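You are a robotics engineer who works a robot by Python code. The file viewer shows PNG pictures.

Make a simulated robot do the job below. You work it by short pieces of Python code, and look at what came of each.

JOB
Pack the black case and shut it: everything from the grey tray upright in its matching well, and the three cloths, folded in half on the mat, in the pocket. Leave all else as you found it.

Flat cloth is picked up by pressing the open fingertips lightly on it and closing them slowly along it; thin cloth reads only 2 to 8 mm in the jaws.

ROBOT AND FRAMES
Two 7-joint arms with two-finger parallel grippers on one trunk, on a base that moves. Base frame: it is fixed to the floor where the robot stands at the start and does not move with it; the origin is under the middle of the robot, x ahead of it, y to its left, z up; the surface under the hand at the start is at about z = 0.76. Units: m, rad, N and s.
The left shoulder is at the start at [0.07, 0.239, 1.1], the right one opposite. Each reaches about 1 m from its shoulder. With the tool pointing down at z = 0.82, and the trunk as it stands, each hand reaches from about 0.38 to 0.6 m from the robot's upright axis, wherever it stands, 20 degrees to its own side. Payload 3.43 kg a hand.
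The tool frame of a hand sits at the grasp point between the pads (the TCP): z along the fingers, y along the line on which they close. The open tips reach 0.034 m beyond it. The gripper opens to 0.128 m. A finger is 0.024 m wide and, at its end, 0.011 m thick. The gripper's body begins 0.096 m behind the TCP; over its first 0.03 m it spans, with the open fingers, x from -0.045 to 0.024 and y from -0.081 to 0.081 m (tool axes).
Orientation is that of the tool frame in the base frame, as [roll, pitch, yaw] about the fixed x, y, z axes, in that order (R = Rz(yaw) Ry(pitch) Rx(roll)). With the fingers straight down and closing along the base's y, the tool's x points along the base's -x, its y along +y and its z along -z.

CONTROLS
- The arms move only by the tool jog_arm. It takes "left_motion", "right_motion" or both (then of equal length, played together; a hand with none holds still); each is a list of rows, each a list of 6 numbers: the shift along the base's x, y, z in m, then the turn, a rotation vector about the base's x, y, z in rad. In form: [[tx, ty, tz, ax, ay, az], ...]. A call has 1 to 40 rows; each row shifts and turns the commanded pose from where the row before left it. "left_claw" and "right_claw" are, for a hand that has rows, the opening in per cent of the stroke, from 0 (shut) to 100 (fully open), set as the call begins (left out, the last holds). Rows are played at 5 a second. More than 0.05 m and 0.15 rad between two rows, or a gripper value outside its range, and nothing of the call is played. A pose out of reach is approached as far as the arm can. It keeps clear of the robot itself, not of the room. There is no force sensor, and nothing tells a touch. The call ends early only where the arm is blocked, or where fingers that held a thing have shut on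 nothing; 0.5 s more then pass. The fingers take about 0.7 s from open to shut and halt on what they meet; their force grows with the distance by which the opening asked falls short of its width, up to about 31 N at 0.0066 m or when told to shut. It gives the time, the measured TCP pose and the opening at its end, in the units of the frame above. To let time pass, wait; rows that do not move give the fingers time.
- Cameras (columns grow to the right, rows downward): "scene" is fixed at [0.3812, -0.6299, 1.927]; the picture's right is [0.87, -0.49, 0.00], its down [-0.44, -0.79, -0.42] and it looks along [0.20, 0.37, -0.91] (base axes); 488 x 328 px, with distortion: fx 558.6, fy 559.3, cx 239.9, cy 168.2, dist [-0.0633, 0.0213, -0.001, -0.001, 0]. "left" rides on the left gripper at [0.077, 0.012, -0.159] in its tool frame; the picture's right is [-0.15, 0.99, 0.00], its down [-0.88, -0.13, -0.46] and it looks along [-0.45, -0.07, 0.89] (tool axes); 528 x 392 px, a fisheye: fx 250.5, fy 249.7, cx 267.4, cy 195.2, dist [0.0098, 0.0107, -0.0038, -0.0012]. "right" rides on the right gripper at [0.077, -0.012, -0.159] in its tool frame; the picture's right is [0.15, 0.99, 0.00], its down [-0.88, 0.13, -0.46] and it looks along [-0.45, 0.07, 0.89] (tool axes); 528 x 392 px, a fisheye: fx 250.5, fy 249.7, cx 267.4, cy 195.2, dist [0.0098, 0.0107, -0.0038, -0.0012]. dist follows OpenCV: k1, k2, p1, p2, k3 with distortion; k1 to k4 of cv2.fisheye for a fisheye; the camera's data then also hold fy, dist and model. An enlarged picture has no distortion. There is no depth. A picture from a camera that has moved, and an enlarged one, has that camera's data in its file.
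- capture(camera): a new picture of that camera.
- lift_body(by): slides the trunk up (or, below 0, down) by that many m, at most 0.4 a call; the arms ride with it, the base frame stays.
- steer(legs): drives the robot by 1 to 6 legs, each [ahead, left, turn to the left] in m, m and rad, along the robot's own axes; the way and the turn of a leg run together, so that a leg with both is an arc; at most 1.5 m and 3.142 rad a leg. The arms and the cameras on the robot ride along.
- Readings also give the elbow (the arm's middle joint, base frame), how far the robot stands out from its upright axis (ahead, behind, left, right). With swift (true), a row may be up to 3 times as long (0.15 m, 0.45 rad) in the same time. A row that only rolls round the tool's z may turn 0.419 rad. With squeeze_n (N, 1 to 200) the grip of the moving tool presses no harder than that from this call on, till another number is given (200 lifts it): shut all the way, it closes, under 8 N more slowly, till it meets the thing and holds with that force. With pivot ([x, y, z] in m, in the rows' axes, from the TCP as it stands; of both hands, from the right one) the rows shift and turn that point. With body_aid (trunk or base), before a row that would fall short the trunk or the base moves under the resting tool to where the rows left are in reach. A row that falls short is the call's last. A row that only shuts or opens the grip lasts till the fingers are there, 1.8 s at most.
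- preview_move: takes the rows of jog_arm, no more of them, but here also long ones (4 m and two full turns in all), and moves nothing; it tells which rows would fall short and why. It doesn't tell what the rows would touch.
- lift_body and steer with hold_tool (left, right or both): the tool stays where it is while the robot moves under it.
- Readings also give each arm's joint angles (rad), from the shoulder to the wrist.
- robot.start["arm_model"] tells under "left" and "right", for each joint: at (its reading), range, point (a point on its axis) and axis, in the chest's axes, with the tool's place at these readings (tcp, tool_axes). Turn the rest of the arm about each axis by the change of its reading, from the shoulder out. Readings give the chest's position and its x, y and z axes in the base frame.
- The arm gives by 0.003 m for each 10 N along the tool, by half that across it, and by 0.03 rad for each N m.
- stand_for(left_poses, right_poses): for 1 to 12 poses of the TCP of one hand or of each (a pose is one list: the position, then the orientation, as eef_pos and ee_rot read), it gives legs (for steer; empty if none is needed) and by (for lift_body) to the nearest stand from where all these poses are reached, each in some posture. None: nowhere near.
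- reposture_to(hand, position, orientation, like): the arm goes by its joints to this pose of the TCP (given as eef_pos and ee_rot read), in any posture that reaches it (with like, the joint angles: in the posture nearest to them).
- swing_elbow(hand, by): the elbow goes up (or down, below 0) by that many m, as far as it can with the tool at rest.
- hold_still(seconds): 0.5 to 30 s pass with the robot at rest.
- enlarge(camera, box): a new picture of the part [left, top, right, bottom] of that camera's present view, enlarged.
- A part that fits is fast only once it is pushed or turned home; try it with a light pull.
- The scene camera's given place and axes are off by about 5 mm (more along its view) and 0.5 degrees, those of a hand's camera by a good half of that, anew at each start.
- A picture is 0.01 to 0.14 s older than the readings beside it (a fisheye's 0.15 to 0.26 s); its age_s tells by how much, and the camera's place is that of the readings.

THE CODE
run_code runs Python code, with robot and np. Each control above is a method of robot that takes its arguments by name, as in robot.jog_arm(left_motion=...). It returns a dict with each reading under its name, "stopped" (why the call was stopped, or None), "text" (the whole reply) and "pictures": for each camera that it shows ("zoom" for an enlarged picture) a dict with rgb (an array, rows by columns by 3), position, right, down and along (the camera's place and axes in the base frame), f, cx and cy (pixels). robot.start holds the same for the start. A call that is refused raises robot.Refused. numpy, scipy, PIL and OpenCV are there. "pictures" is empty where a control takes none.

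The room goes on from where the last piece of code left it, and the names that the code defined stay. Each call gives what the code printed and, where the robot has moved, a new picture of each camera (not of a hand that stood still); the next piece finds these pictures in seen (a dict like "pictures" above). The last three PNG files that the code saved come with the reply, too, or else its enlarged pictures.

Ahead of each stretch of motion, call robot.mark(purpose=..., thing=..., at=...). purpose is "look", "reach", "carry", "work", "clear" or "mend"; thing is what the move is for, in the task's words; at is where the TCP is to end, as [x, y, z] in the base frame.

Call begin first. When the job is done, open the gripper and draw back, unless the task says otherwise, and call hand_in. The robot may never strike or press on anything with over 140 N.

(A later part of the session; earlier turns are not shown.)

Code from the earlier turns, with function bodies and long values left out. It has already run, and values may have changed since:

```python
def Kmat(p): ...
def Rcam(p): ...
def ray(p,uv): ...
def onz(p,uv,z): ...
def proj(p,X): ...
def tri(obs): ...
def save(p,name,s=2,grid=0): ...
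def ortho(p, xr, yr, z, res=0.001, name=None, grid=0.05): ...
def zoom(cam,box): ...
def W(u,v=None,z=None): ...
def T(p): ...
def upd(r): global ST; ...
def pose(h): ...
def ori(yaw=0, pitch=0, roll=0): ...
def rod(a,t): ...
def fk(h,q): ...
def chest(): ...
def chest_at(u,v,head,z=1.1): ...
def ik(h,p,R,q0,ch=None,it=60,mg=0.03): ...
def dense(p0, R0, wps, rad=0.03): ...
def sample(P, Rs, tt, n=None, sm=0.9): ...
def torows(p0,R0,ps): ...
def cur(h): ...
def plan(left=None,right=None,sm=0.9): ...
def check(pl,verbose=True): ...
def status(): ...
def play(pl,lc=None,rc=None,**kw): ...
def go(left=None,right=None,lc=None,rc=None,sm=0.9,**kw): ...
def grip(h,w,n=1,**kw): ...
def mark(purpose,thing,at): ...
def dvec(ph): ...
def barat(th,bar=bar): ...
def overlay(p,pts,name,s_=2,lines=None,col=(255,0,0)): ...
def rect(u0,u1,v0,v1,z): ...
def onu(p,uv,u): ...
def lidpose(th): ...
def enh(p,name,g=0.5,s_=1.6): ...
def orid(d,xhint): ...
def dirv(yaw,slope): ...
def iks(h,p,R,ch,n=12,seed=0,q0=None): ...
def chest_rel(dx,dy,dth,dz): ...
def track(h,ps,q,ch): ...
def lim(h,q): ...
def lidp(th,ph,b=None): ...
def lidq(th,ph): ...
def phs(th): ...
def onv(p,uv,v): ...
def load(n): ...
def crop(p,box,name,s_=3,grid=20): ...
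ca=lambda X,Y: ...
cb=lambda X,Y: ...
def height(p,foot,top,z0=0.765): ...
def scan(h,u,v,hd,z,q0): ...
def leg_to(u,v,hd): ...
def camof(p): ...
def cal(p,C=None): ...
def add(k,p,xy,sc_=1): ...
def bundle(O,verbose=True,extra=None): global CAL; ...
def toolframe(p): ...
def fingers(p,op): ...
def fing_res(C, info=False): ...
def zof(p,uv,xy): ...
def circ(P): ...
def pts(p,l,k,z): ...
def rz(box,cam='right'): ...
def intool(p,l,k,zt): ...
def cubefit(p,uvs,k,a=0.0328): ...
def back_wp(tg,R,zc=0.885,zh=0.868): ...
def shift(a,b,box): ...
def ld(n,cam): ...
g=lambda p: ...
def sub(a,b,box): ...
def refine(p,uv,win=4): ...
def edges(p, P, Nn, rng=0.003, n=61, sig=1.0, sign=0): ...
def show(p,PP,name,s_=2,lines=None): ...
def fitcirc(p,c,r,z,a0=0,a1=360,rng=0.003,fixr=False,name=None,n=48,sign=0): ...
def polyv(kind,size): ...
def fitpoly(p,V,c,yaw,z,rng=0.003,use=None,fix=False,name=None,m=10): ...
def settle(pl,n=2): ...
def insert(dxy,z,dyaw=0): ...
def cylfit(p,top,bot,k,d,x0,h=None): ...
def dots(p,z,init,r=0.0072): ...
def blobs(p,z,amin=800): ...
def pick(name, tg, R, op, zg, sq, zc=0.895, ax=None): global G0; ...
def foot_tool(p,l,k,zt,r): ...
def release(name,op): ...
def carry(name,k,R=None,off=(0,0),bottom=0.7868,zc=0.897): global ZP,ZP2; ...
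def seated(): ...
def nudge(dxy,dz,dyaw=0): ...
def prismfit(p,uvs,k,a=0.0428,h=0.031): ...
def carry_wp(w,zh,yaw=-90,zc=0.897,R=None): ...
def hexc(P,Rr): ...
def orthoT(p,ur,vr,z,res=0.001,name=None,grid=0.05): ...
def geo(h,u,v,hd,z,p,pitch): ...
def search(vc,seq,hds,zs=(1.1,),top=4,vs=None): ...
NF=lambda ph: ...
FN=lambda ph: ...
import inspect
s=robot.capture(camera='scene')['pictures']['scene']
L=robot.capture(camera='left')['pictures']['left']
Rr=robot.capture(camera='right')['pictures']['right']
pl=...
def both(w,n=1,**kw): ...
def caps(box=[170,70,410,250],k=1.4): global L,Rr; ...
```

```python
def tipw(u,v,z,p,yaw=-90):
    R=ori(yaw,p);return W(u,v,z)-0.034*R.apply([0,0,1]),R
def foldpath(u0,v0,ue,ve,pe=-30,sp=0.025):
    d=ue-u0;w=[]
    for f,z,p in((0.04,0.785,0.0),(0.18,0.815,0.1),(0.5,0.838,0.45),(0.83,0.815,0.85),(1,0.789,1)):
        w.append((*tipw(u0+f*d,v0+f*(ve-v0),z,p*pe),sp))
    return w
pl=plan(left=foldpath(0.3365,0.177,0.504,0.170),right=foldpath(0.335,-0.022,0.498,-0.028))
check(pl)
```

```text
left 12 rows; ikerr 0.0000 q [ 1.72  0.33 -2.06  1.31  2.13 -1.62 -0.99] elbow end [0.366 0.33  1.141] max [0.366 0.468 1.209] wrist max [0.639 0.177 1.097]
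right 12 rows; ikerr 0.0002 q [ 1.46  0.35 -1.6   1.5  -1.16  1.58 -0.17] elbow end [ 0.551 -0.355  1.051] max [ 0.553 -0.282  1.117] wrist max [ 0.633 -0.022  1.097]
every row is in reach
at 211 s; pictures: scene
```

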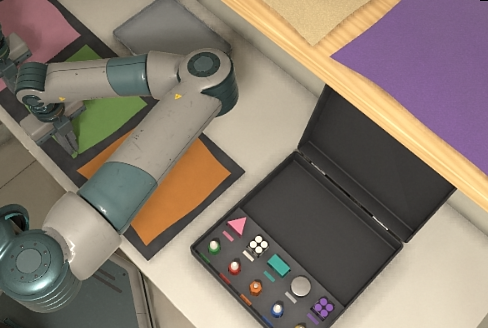

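```python
mark('work','green cloth',pl['left'][-1][0])
play(settle(pl,1),squeeze_n=10);status();caps([120,40,440,280])
orthoT(L,(0.36,0.59),(0.08,0.26),0.768,0.0004,'b.png',0.02)
orthoT(Rr,(0.36,0.59),(-0.10,0.20),0.768,0.0004,'c.png',0.02)
```

```text
left T [0.5202 0.1703 0.8188] open 0.0027 elbow [0.362 0.335 1.143] q [ 1.71  0.36 -2.04  1.35  2.11 -1.62 -0.97] dev [-0.8  0.3  0.4] 0.003
right T [ 0.515  -0.0286  0.8179] open 0.0027 elbow [ 0.551 -0.359  1.05 ] q [ 1.45  0.35 -1.59  1.52 -1.17  1.58 -0.14] dev [-0.  -0.6 -0.5] 0.003
t 214.2 base [-0.004  -0.1425] head 15.3 chest z 1.0988 stopped None
at 214 s; pictures: scene, right, left, a.png, b.png, c.png
```

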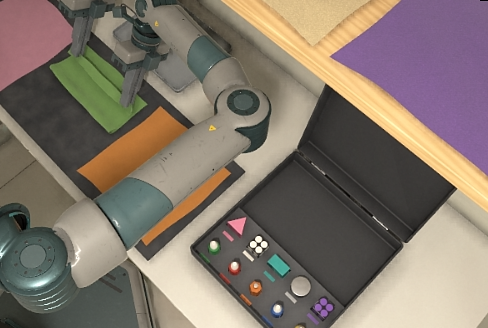

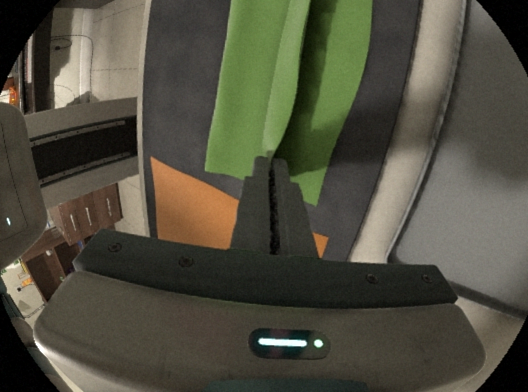

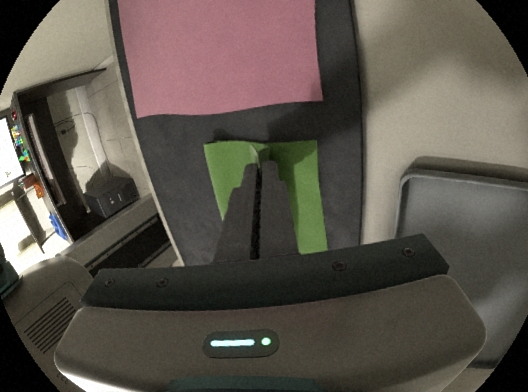

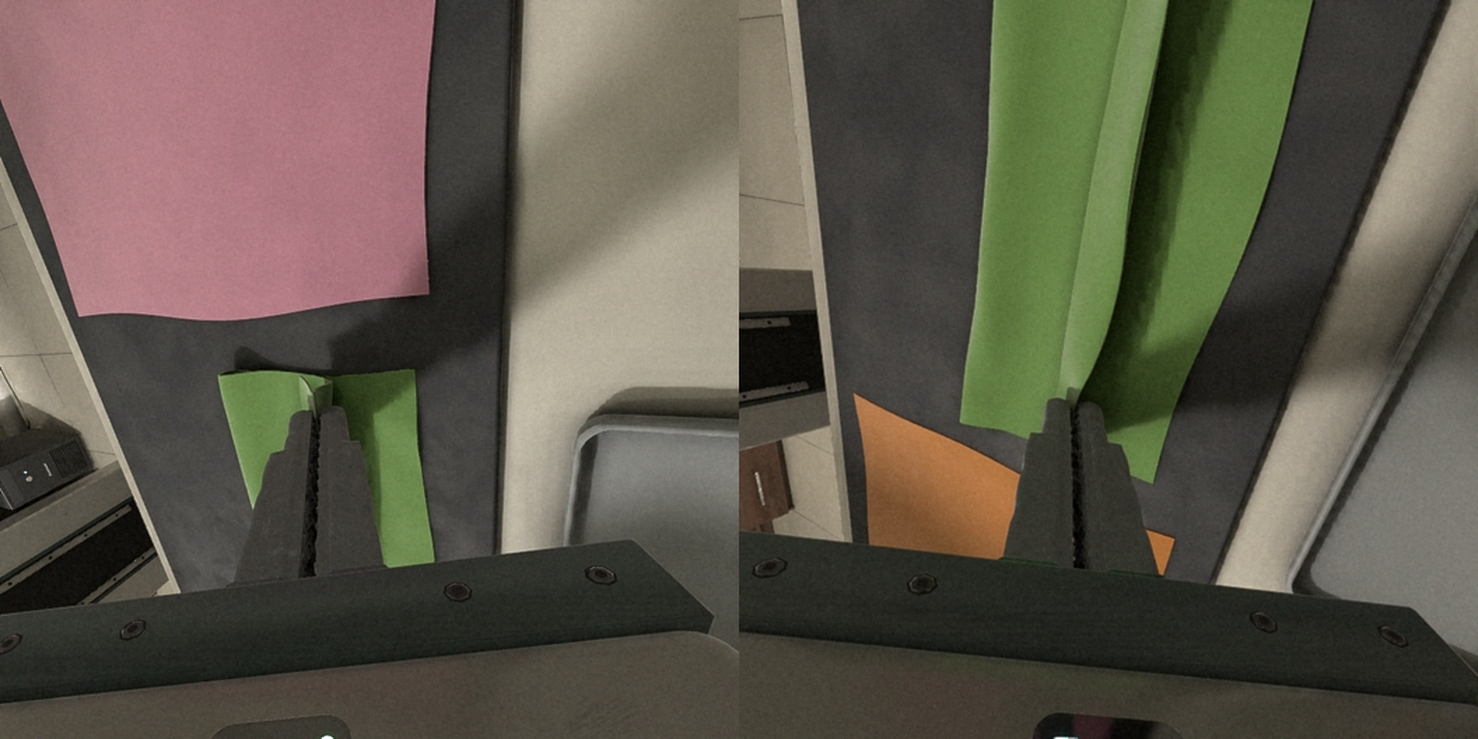

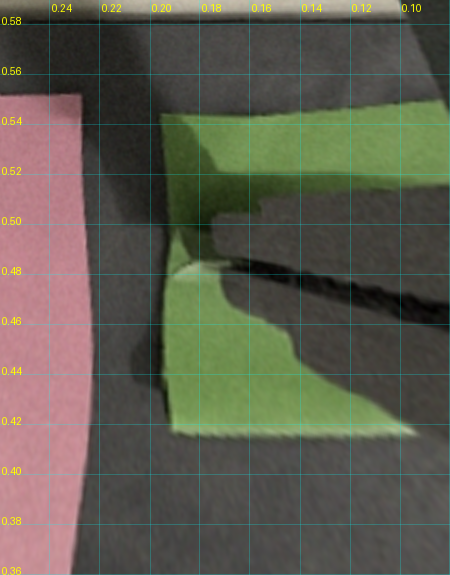

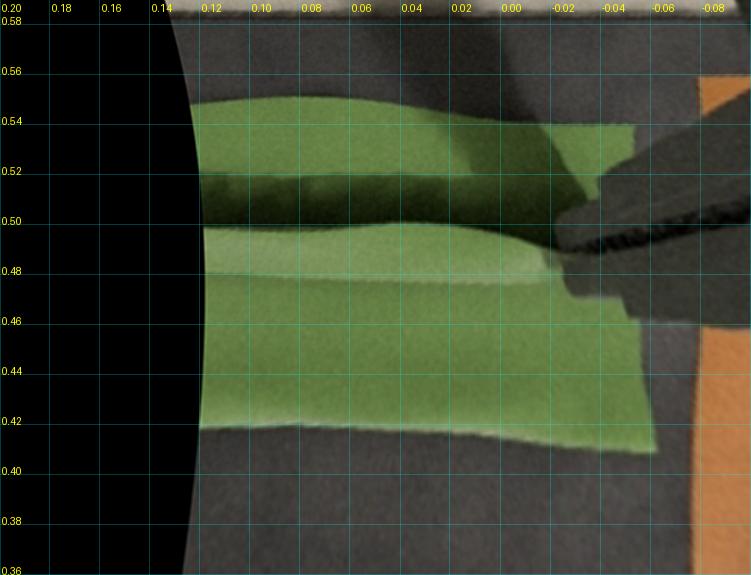

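```python
mark('clear','green cloth',W(0.545,0.17,0.85))
def off(h,du,dz,p=None,sp=0.02):
    P,R=cur(h);return (P+W(du,0,dz),R if p is None else ori(-90,p),sp)
pl=plan(left=[off('left',0.022,0.004,-22,0.012),off('left',0.035,0.03,-15)],right=[off('right',0.022,0.004,-22,0.012),off('right',0.035,0.03,-15)])
pl={h:[cur(h)]+ps for h,ps in pl.items()}
play(settle(pl,1),lc=0.044,rc=0.044,squeeze_n=200);status();caps([120,40,440,280])
orthoT(L,(0.36,0.59),(0.08,0.26),0.768,0.0004,'b.png',0.02)
orthoT(Rr,(0.36,0.59),(-0.10,0.20),0.768,0.0004,'c.png',0.02)
```

```text
left T [0.5553 0.1704 0.8485] open 0.0444 elbow [0.344 0.352 1.178] q [ 1.8   0.41 -2.02  1.46  2.   -1.45 -0.91] dev [-0.7  0.4  0.1] 0.002
right T [ 0.5495 -0.028   0.8479] open 0.0435 elbow [ 0.554 -0.364  1.093] q [ 1.56  0.37 -1.61  1.62 -1.33  1.55 -0.06] dev [-0.5 -0.  -0.5] 0.000
t 216.6 base [-0.004  -0.1425] head 15.3 chest z 1.0986 stopped None
at 217 s; pictures: scene, right, left, a.png, b.png, c.png
```

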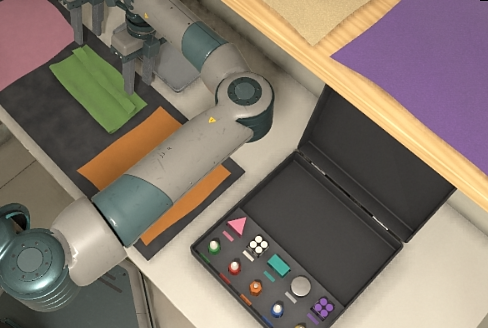

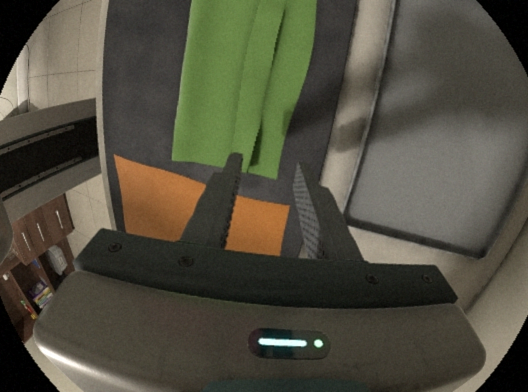

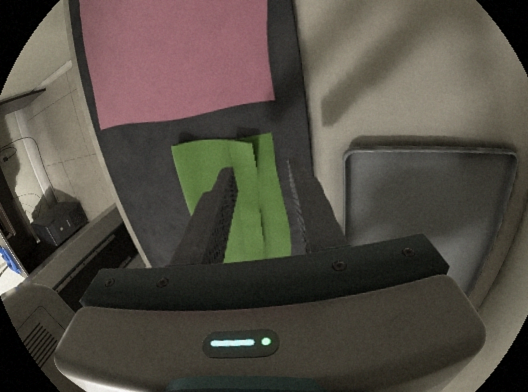

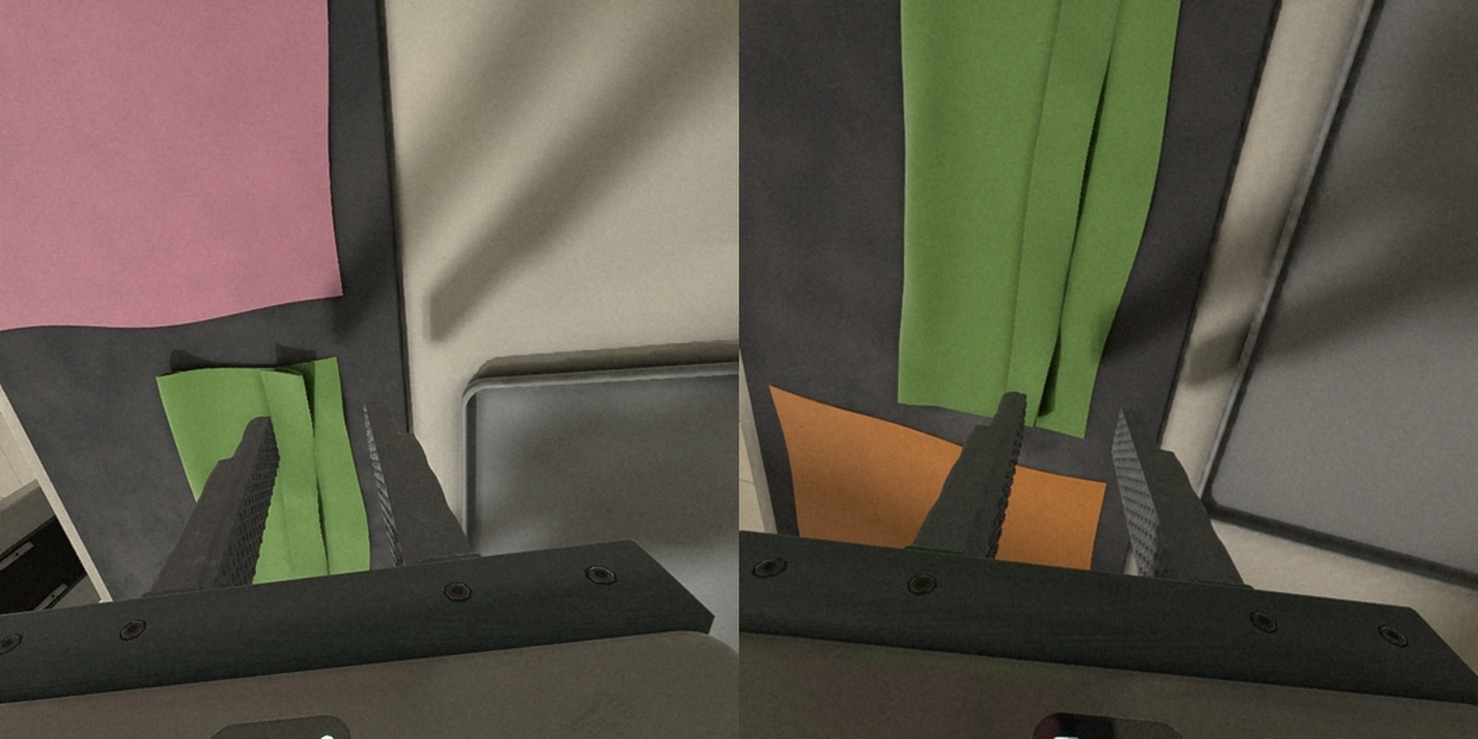

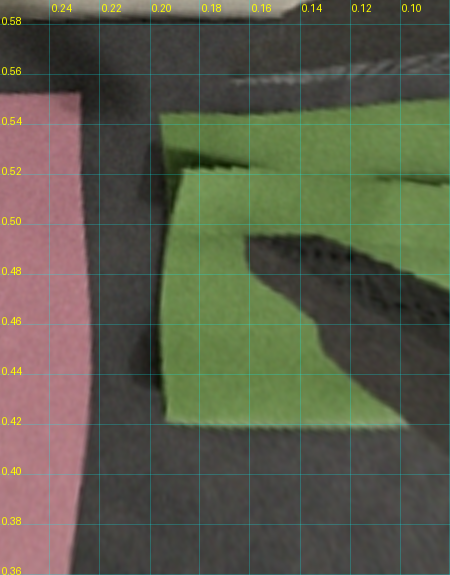

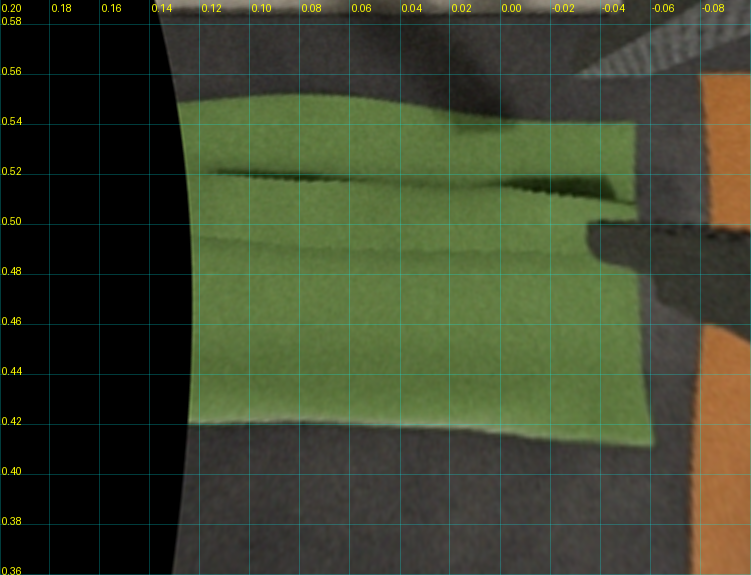

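```python
a=rz([195,115,285,205],'left');b=rz([205,110,295,200],'right');c=zoom('scene',[40,35,160,140])
save(enh(a['rgb']) if False else a,'a.png',2);save(b,'b.png',2);save(c,'c.png',2)
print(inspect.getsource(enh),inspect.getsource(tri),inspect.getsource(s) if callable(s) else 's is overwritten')
```

```text
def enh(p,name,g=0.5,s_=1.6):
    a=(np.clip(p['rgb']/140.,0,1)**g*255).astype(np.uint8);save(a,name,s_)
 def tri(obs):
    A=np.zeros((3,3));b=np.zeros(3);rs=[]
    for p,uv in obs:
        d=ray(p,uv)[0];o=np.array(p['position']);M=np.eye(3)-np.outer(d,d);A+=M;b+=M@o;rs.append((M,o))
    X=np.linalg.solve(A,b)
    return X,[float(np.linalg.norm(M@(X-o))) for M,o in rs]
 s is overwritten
at 217 s; pictures: a.png, b.png, c.png
```

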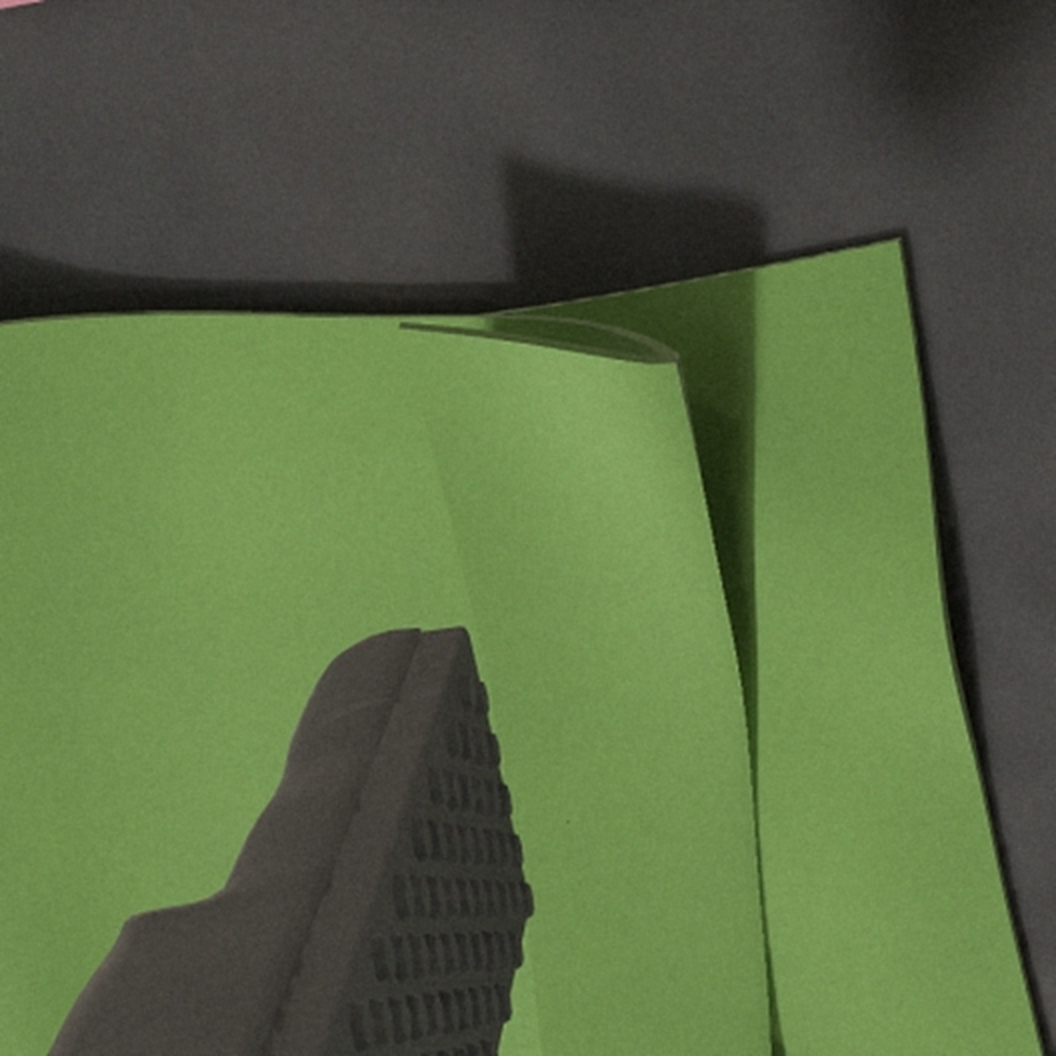

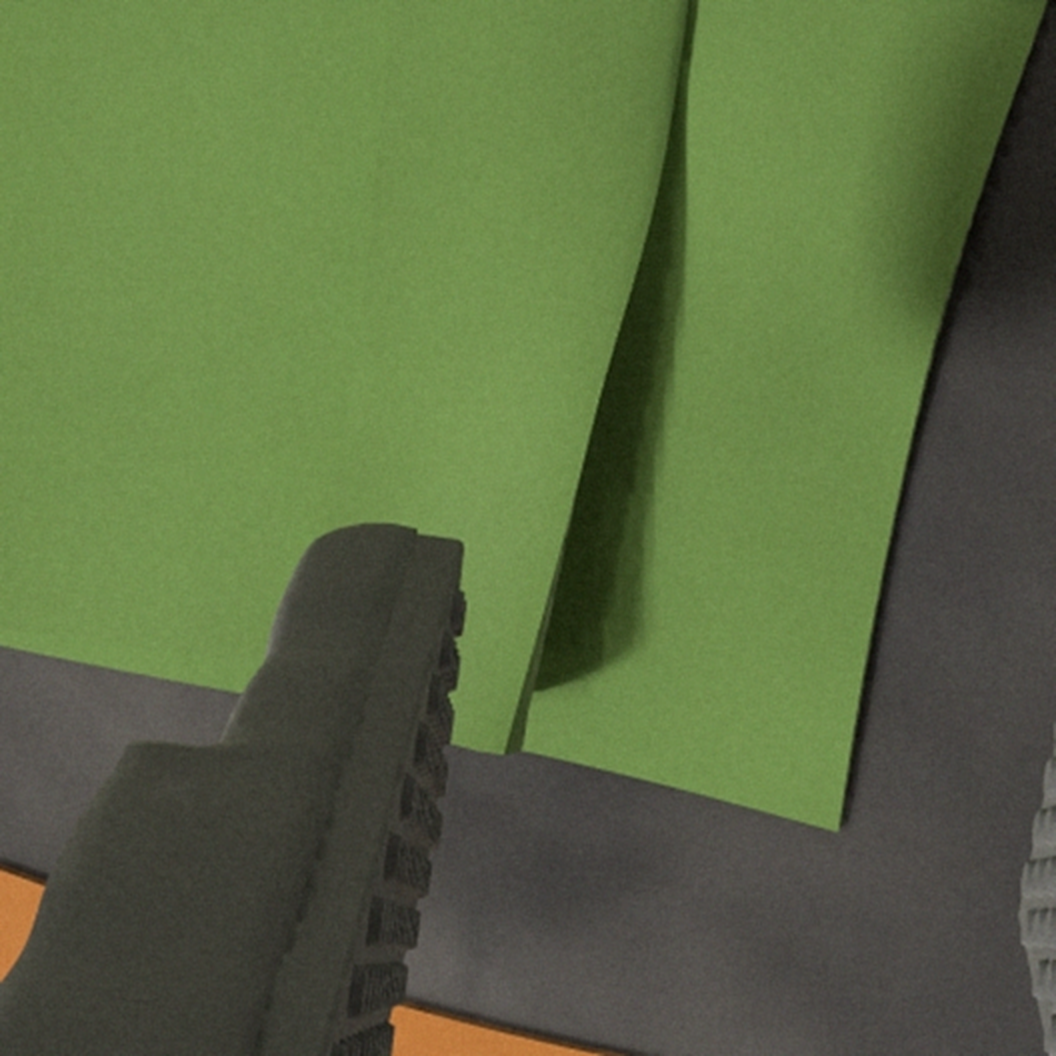

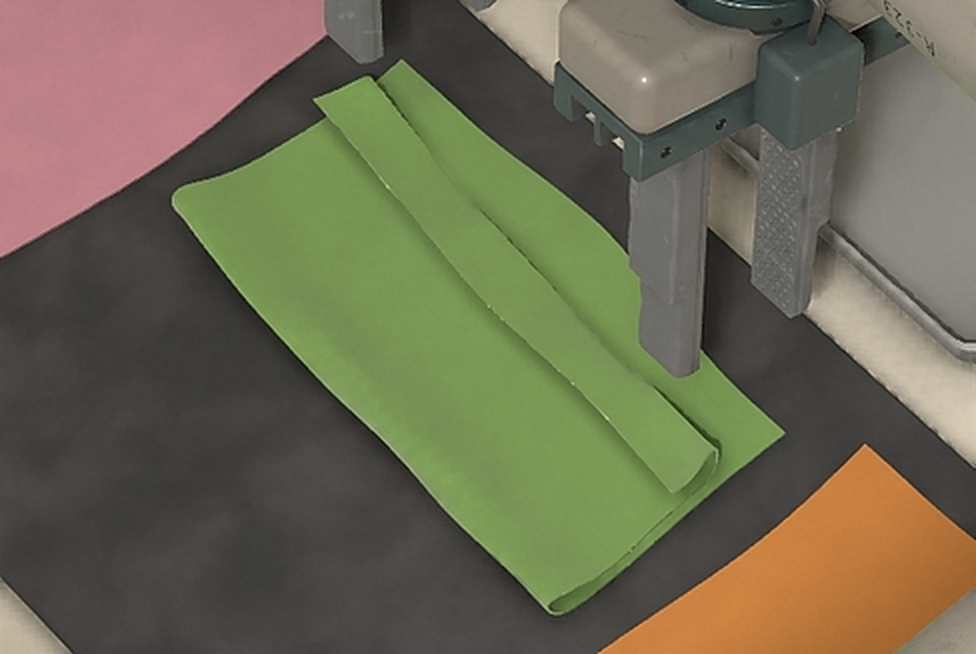

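```python
def s(a,k): return ((a[0]+.5)/k-.5,(a[1]+.5)/k-.5)
def tr(*obs):
    X,e=tri([(cal(p),s(px,k)) for p,px,k in obs]);return T(X).round(4),np.round(e,4)
print('far left corner',tr((a,(902,238),2),(c,(402,60),2)))
print('hem left corner',tr((a,(400,325),2),(c,(314,99),2)))
print('hem left fold',tr((a,(679,357),2),(c,(372,77),2)))
print('far right corner',tr((b,(840,830),2),(c,(785,433),2)))
print('hem right fold',tr((b,(512,754),2),(c,(716,450),2)))
```

```text
far left corner (array([0.5444, 0.1959, 0.7669]), array([0.001, 0.001]))
hem left corner (array([0.5021, 0.1951, 0.7803]), array([0.0006, 0.0006]))
hem left fold (array([0.5265, 0.1895, 0.7777]), array([0.0004, 0.0004]))
far right corner (array([ 0.5405, -0.0537,  0.7674]), array([0.0018, 0.0018]))
hem right fold (array([ 0.5119, -0.0484,  0.7809]), array([0.0016, 0.0016]))
at 217 s; pictures: none, as the robot has not moved
```

```python
def nearw(u,v,z,p,op,sp=0.03):
    c_,s_=np.cos(np.radians(p)),np.sin(np.radians(p))
    return (*tipw(u+op/2*c_,v,z+op/2*s_,p),sp)
def stroke(v,u0,u1): return [nearw(u0,v,0.80,8,0.064),nearw(u0-0.003,v,0.7738,10,0.064,0.015),nearw(u1,v,0.7735,10,0.064,0.02),nearw(u1+0.005,v,0.80,8,0.064,0.02)]
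pl=plan(left=stroke(0.163,0.478,0.555),right=stroke(-0.019,0.472,0.549),sm=0.6)
check(pl)
for p_,R_ in pl['left']: print(T(p_+R_.apply([0,0,0.034])+R_.apply([0,0.032,0])*(-1 if T(R_.apply([0,1,0]))[0]>0 else 1)))
```

```text
left 12 rows; ikerr 0.0002 q [ 1.85  0.48 -2.06  1.7   1.66 -1.11 -0.67] elbow end [0.323 0.381 1.189] max [0.34  0.417 1.2  ] wrist max [0.599 0.169 1.079]
right 12 rows; ikerr 0.0002 q [ 1.64  0.35 -1.73  1.78 -1.68  1.44  0.14] elbow end [ 0.555 -0.354  1.121] max [ 0.555 -0.338  1.121] wrist max [ 0.593 -0.019  1.079]
every row is in reach
[0.5111 0.1691 0.8206]
[0.4993 0.167  0.8131]
[0.4874 0.1648 0.8057]
[0.4787 0.1632 0.7967]
[0.4761 0.163  0.7832]
[0.4823 0.163  0.7745]
[0.5    0.163  0.7737]
[0.5187 0.163  0.7736]
[0.5373 0.163  0.7736]
[0.5529 0.163  0.7774]
[0.5586 0.163  0.7924]
[0.56  0.163 0.8  ]
at 217 s; pictures: scene
```

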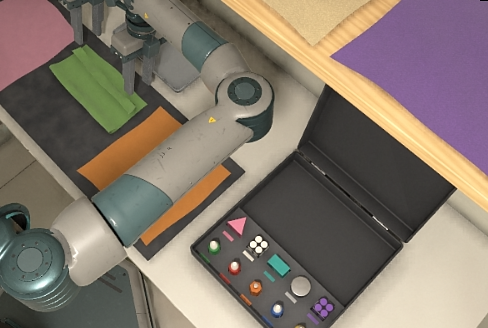

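```python
def stroke(v,u0,u1,op=0.05): return [nearw(u0,v,0.80,10,op),nearw(u0-0.003,v,0.7742,13,op,0.015),nearw(u1,v,0.774,13,op,0.018),nearw(u1+0.002,v,0.80,8,op,0.02)]
pl=plan(left=stroke(0.163,0.478,0.549),right=stroke(-0.019,0.472,0.544),sm=0.6)
mark('mend','green cloth',pl['left'][-1][0])
play(settle(pl,1),lc=0.05,rc=0.05);status();caps([120,40,440,280])
c=zoom('scene',[40,35,160,140]);save(c,'b.png',2)
```

```text
left T [0.5707 0.1639 0.8374] open 0.0504 elbow [0.312 0.387 1.195] q [ 1.86  0.52 -2.07  1.78  1.64 -1.1  -0.62] dev [-0.3  0.9  0.3] 0.006
right T [ 0.5659 -0.0184  0.8369] open 0.0496 elbow [ 0.554 -0.353  1.123] q [ 1.64  0.34 -1.73  1.83 -1.69  1.45  0.2 ] dev [-0.1  0.6 -0.2] 0.004
t 219.5 base [-0.004  -0.1425] head 15.3 chest z 1.0988 stopped None
at 220 s; pictures: scene, right, left, a.png, b.png
```

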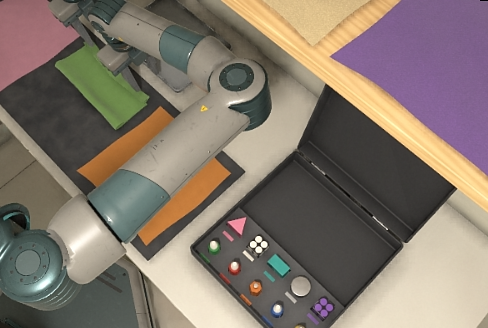

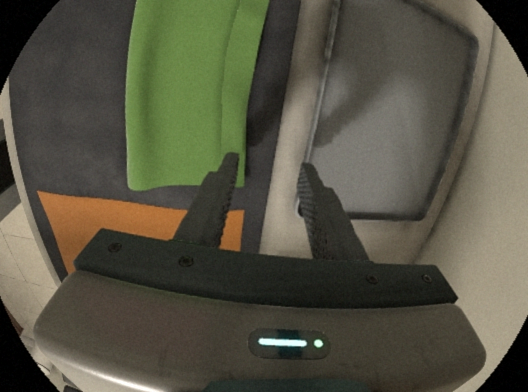

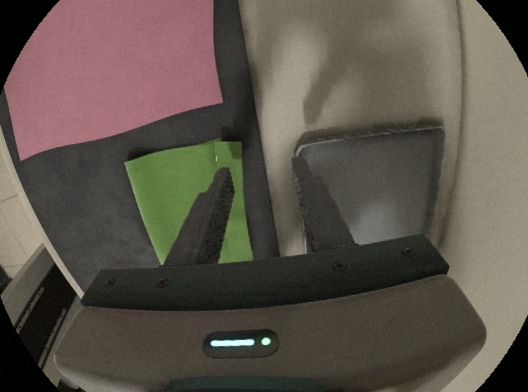

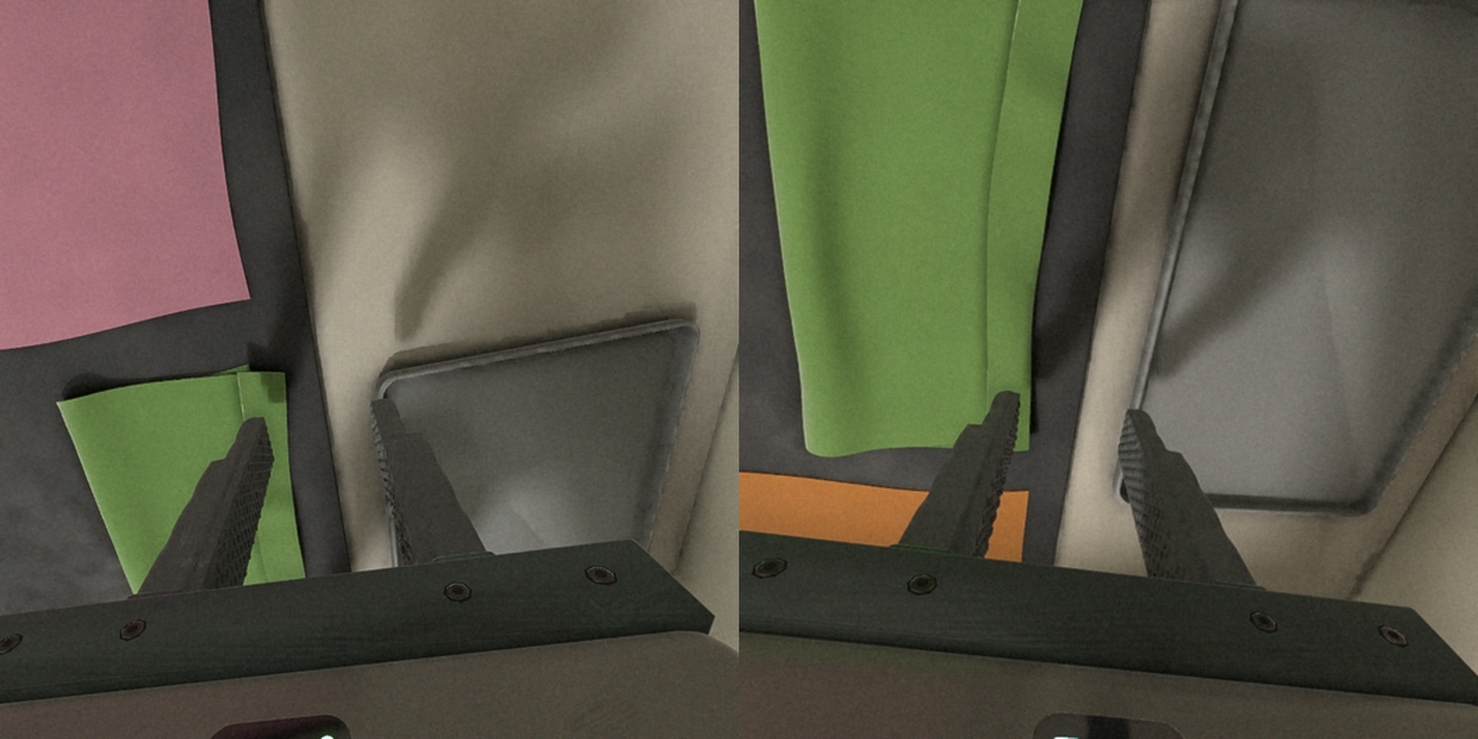

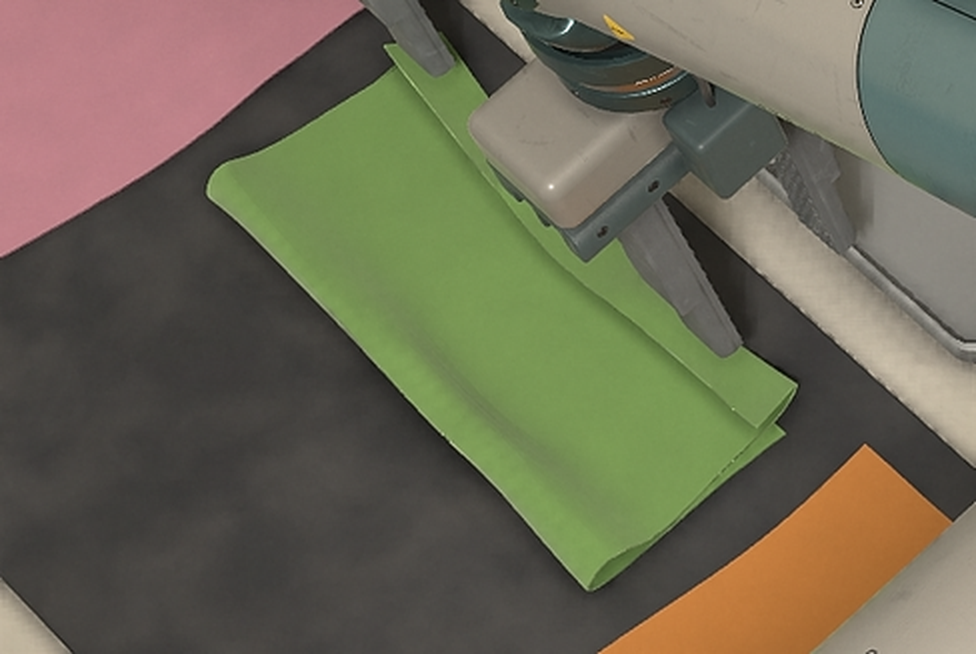

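```python
a=rz([110,110,320,230],'left');b=rz([110,110,320,230],'right')
save(a,'a.png',2);save(b,'b.png',2)
c2=zoom('scene',[100,75,160,140]);save(c2,'c.png',2)
print(a['rgb'].shape,c2['rgb'].shape)
```

```text
(528, 528, 3) (327, 488, 3)
at 220 s; pictures: a.png, b.png, c.png
```

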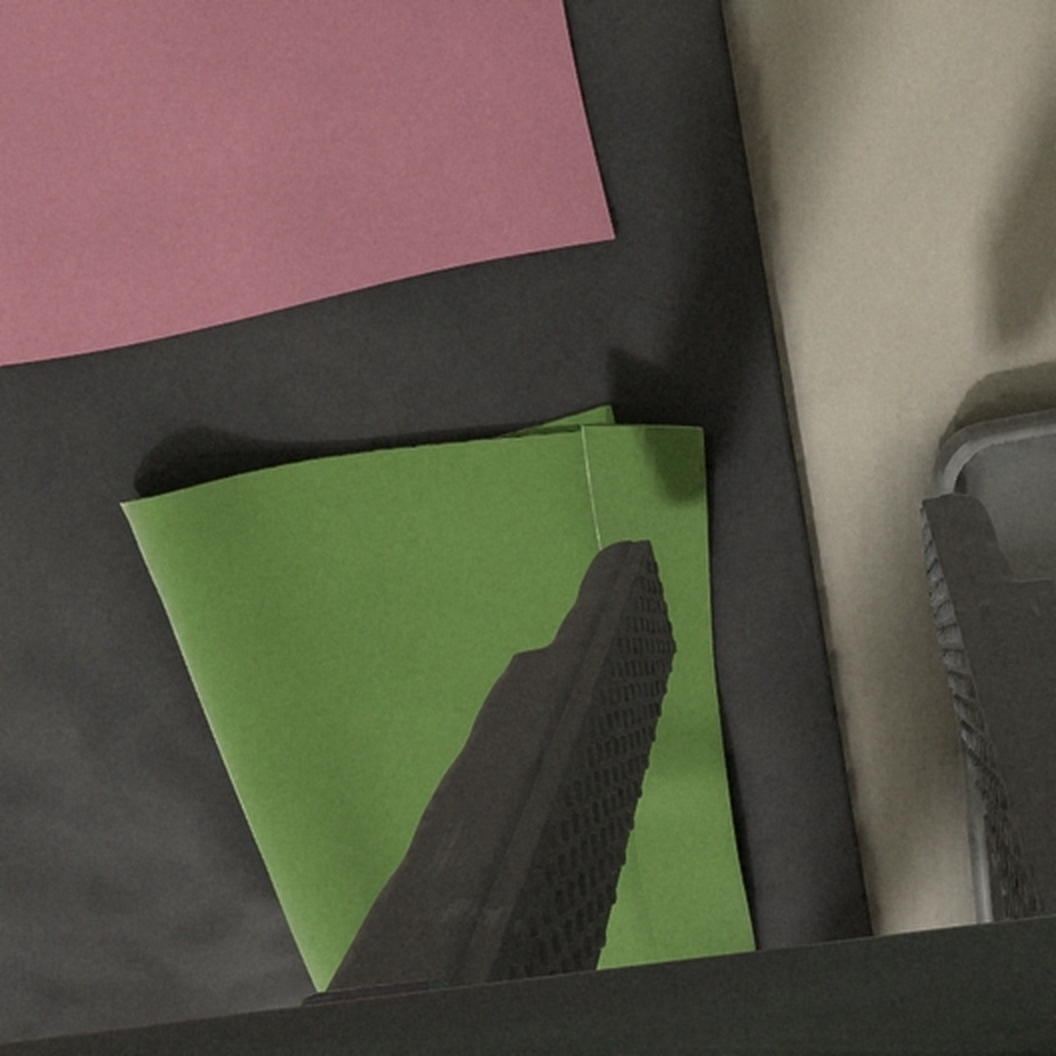

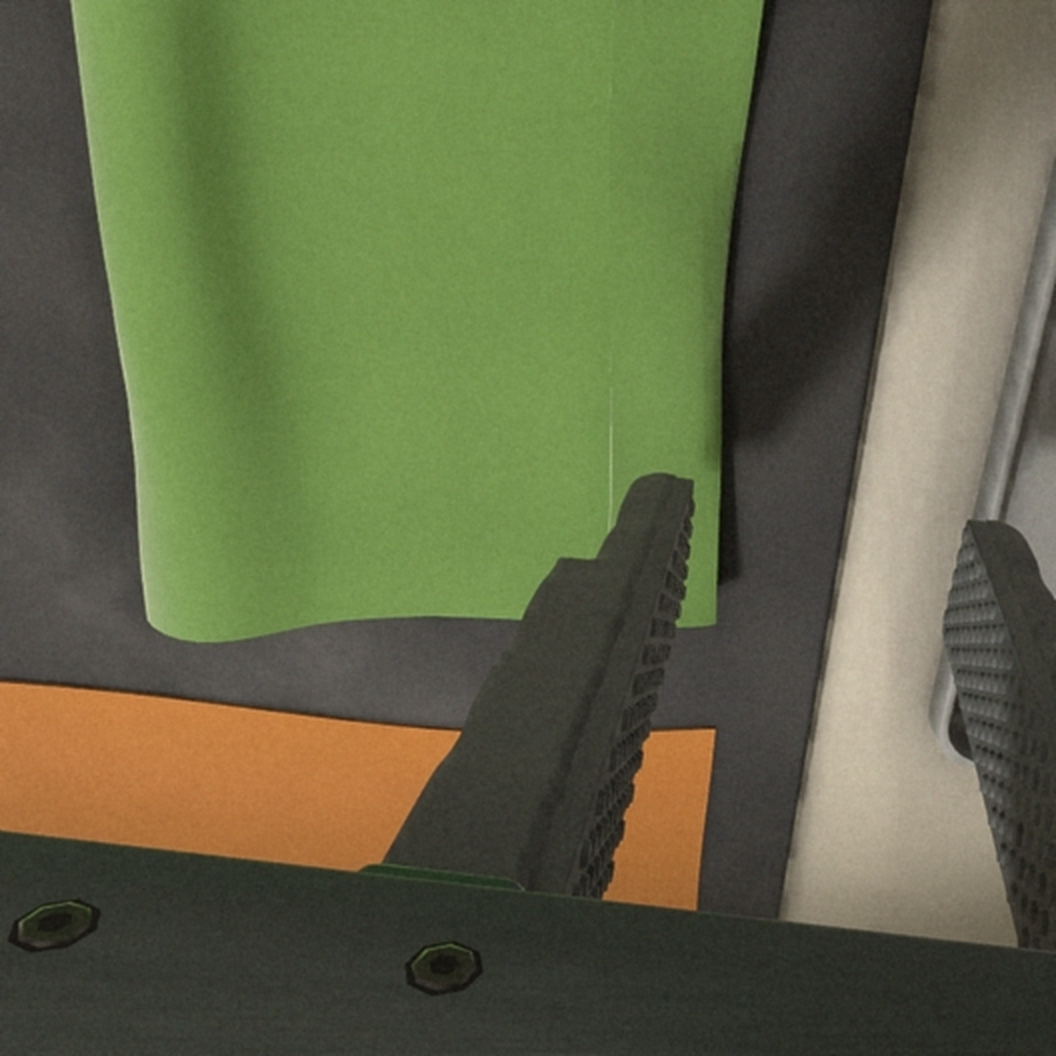

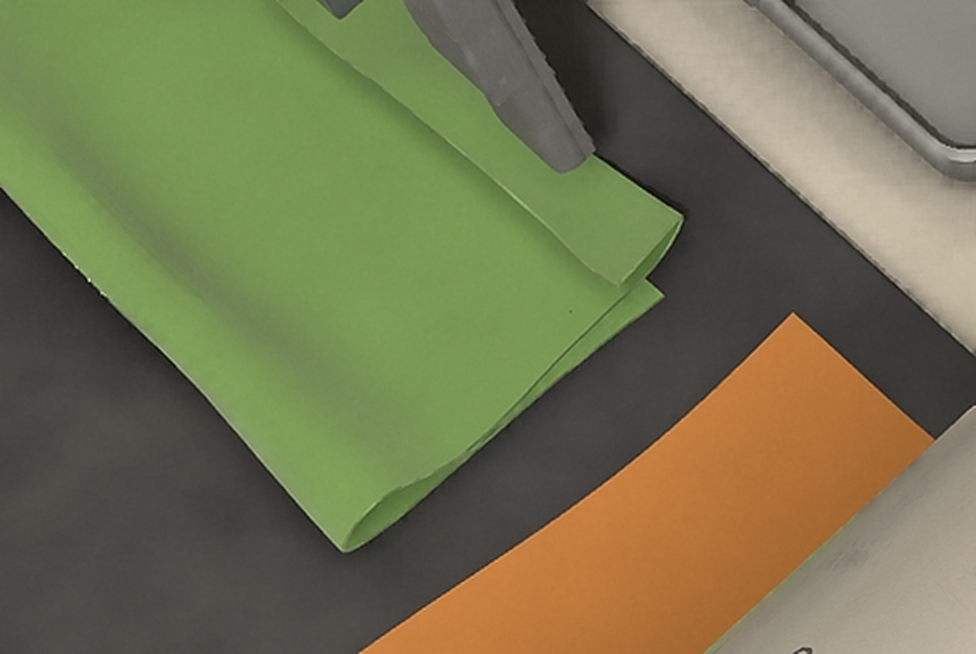

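```python
print('hem left corner',tr((a,(582,426),2),(c,(385,44),2)))
print('hem left fold',pts(a,[(703,427),(712,640)],2,0.776))
print('hem right fold',tr((b,(716,625),2),(c2,(683,215),2)))
print('hem right corner',tr((b,(609,632),2),(c2,(620,287),2)))
print('edge right',pts(b,[(610,500),(610,300),(610,50)],2,0.779),'fold',pts(b,[(720,470),(725,300),(760,50)],2,0.776))
print('main fold right',tr((b,(148,620),2),(c2,(345,551),2)),'left',tr((a,(121,503),2),(c,(208,180),2)))
print('tray corner',tr((b,(945,740),2),(c2,(952,165),2)))
```

```text
hem left corner (array([0.5387, 0.1952, 0.7831]), array([0., 0.]))
hem left fold [[0.562  0.1891 0.776 ]
 [0.5549 0.1411 0.776 ]]
hem right fold (array([ 0.5544, -0.0459,  0.7791]), array([0.0009, 0.0009]))
hem right corner (array([ 0.5311, -0.0501,  0.7776]), array([0.0013, 0.0013]))
edge right [[ 0.5307 -0.0196  0.779 ]
 [ 0.5283  0.0199  0.779 ]
 [ 0.5258  0.0609  0.779 ]] fold [[ 0.5526 -0.0119  0.776 ]
 [ 0.5499  0.0221  0.776 ]
 [ 0.5514  0.0649  0.776 ]]
main fold right (array([ 0.4375, -0.0575,  0.7732]), array([0.0002, 0.0002])) left (array([0.4472, 0.1951, 0.7779]), array([0.0001, 0.0001]))
tray corner (array([ 0.6142, -0.0765,  0.772 ]), array([0.002, 0.002]))
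at 220 s; pictures: none, as the robot has not moved
```

```python
def scoop(v,ue,op=0.05):
    return [nearw(ue-0.012,v,0.798,13,op,0.02),nearw(ue-0.013,v,0.7738,15,op,0.012),nearw(ue+0.005,v,0.7738,15,op,0.008),nearw(ue+0.012,v,0.784,15,op,0.007),nearw(ue+0.022,v,0.791,13,op,0.007)]
pl=plan(left=scoop(0.165,0.535),right=scoop(-0.02,0.531),sm=0.5)
mark('mend','green cloth',pl['left'][-1][0])
play(settle(pl,1));status();caps([170,90,350,230])
c=zoom('scene',[40,35,160,140]);save(c,'b.png',2)
```

```text
left T [0.5729 0.1657 0.83  ] open 0.0504 elbow [0.305 0.396 1.192] q [ 1.86  0.54 -2.09  1.84  1.51 -1.03 -0.53] dev [-0.8  0.7  0.2] 0.005
right T [ 0.5698 -0.0199  0.829 ] open 0.0496 elbow [ 0.553 -0.352  1.125] q [ 1.65  0.34 -1.77  1.88 -1.78  1.43  0.26] dev [ 0.1  0.1 -0.8] 0.004
t 222.5 base [-0.004  -0.1425] head 15.3 chest z 1.0986 stopped None
at 223 s; pictures: scene, right, left, a.png, b.png
```

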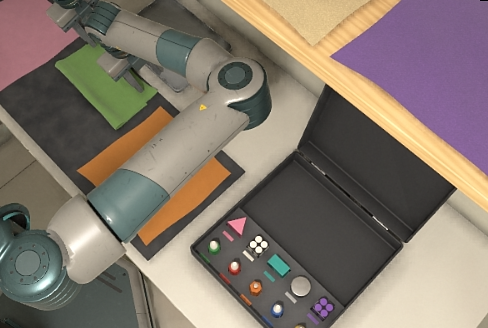

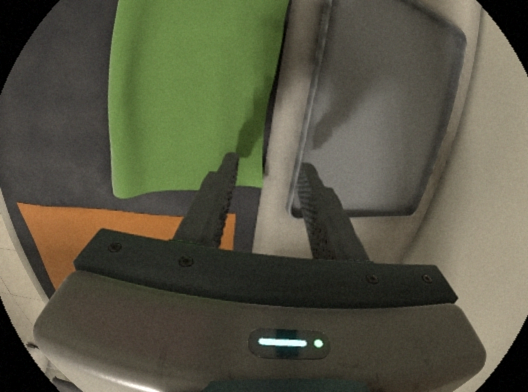

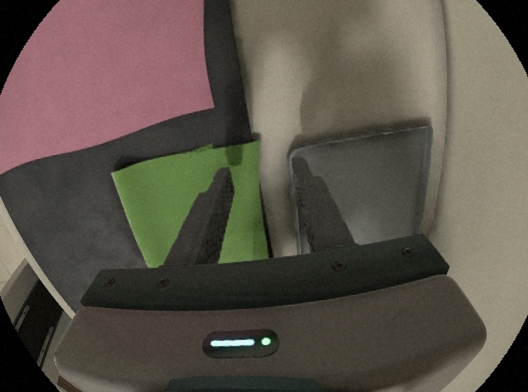

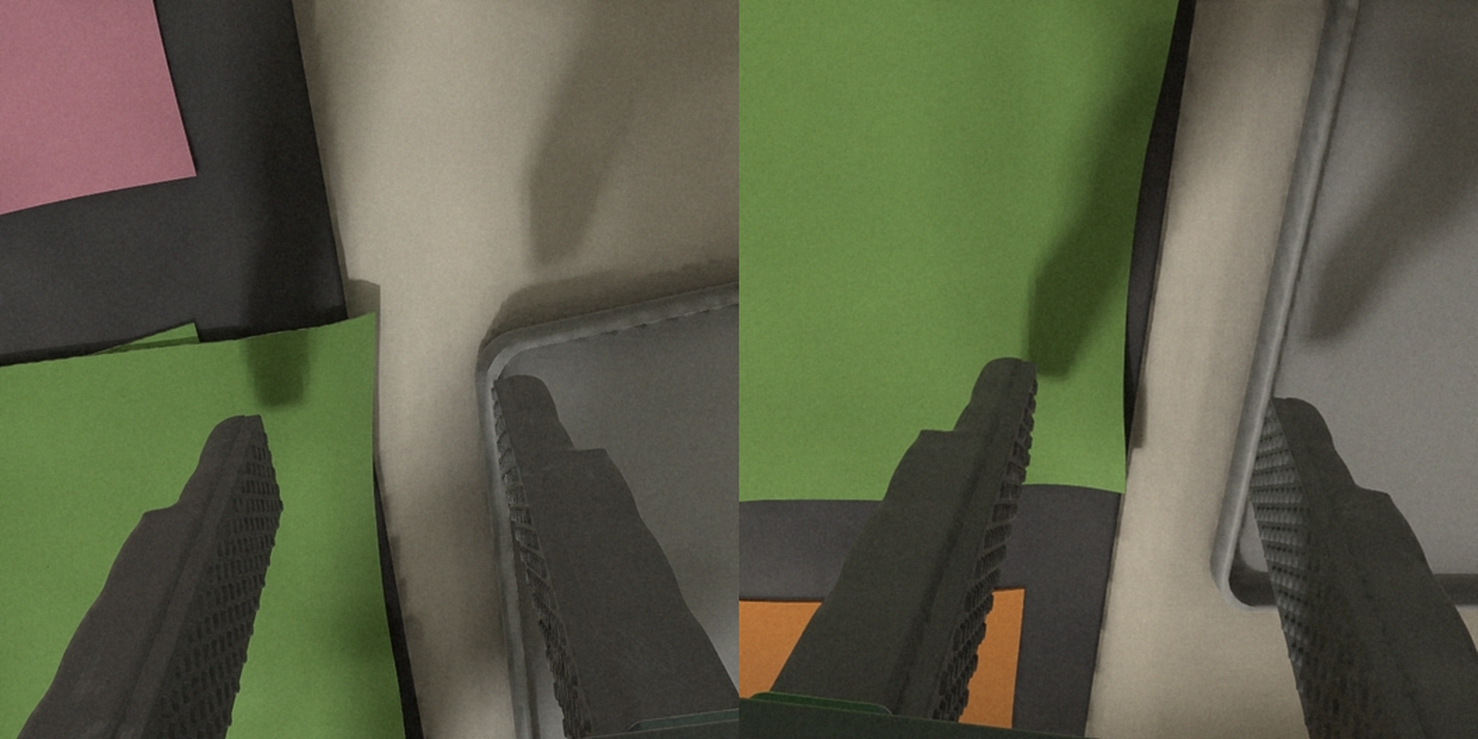

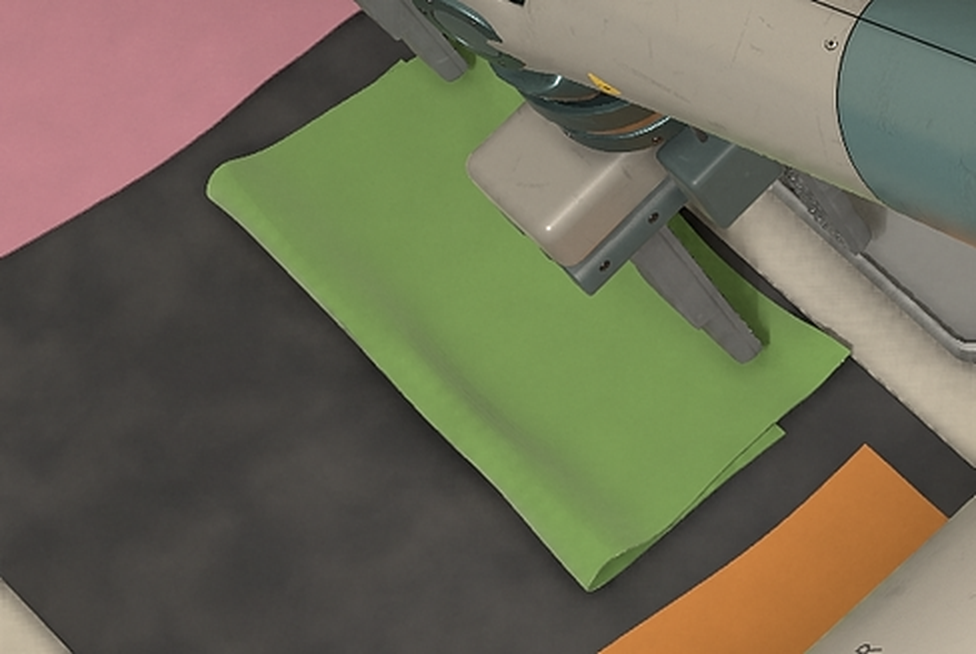

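```python
orthoT(L,(0.40,0.62),(0.08,0.26),0.770,0.0004,'a.png',0.02)
orthoT(Rr,(0.40,0.62),(-0.10,0.20),0.770,0.0004,'b.png',0.02)
print(pts(c,[(851,352),(785,433)],2,0.769))
```

```text
[[ 0.5817 -0.0436  0.769 ]
 [ 0.5383 -0.0538  0.769 ]]
at 223 s; pictures: a.png, b.png
```

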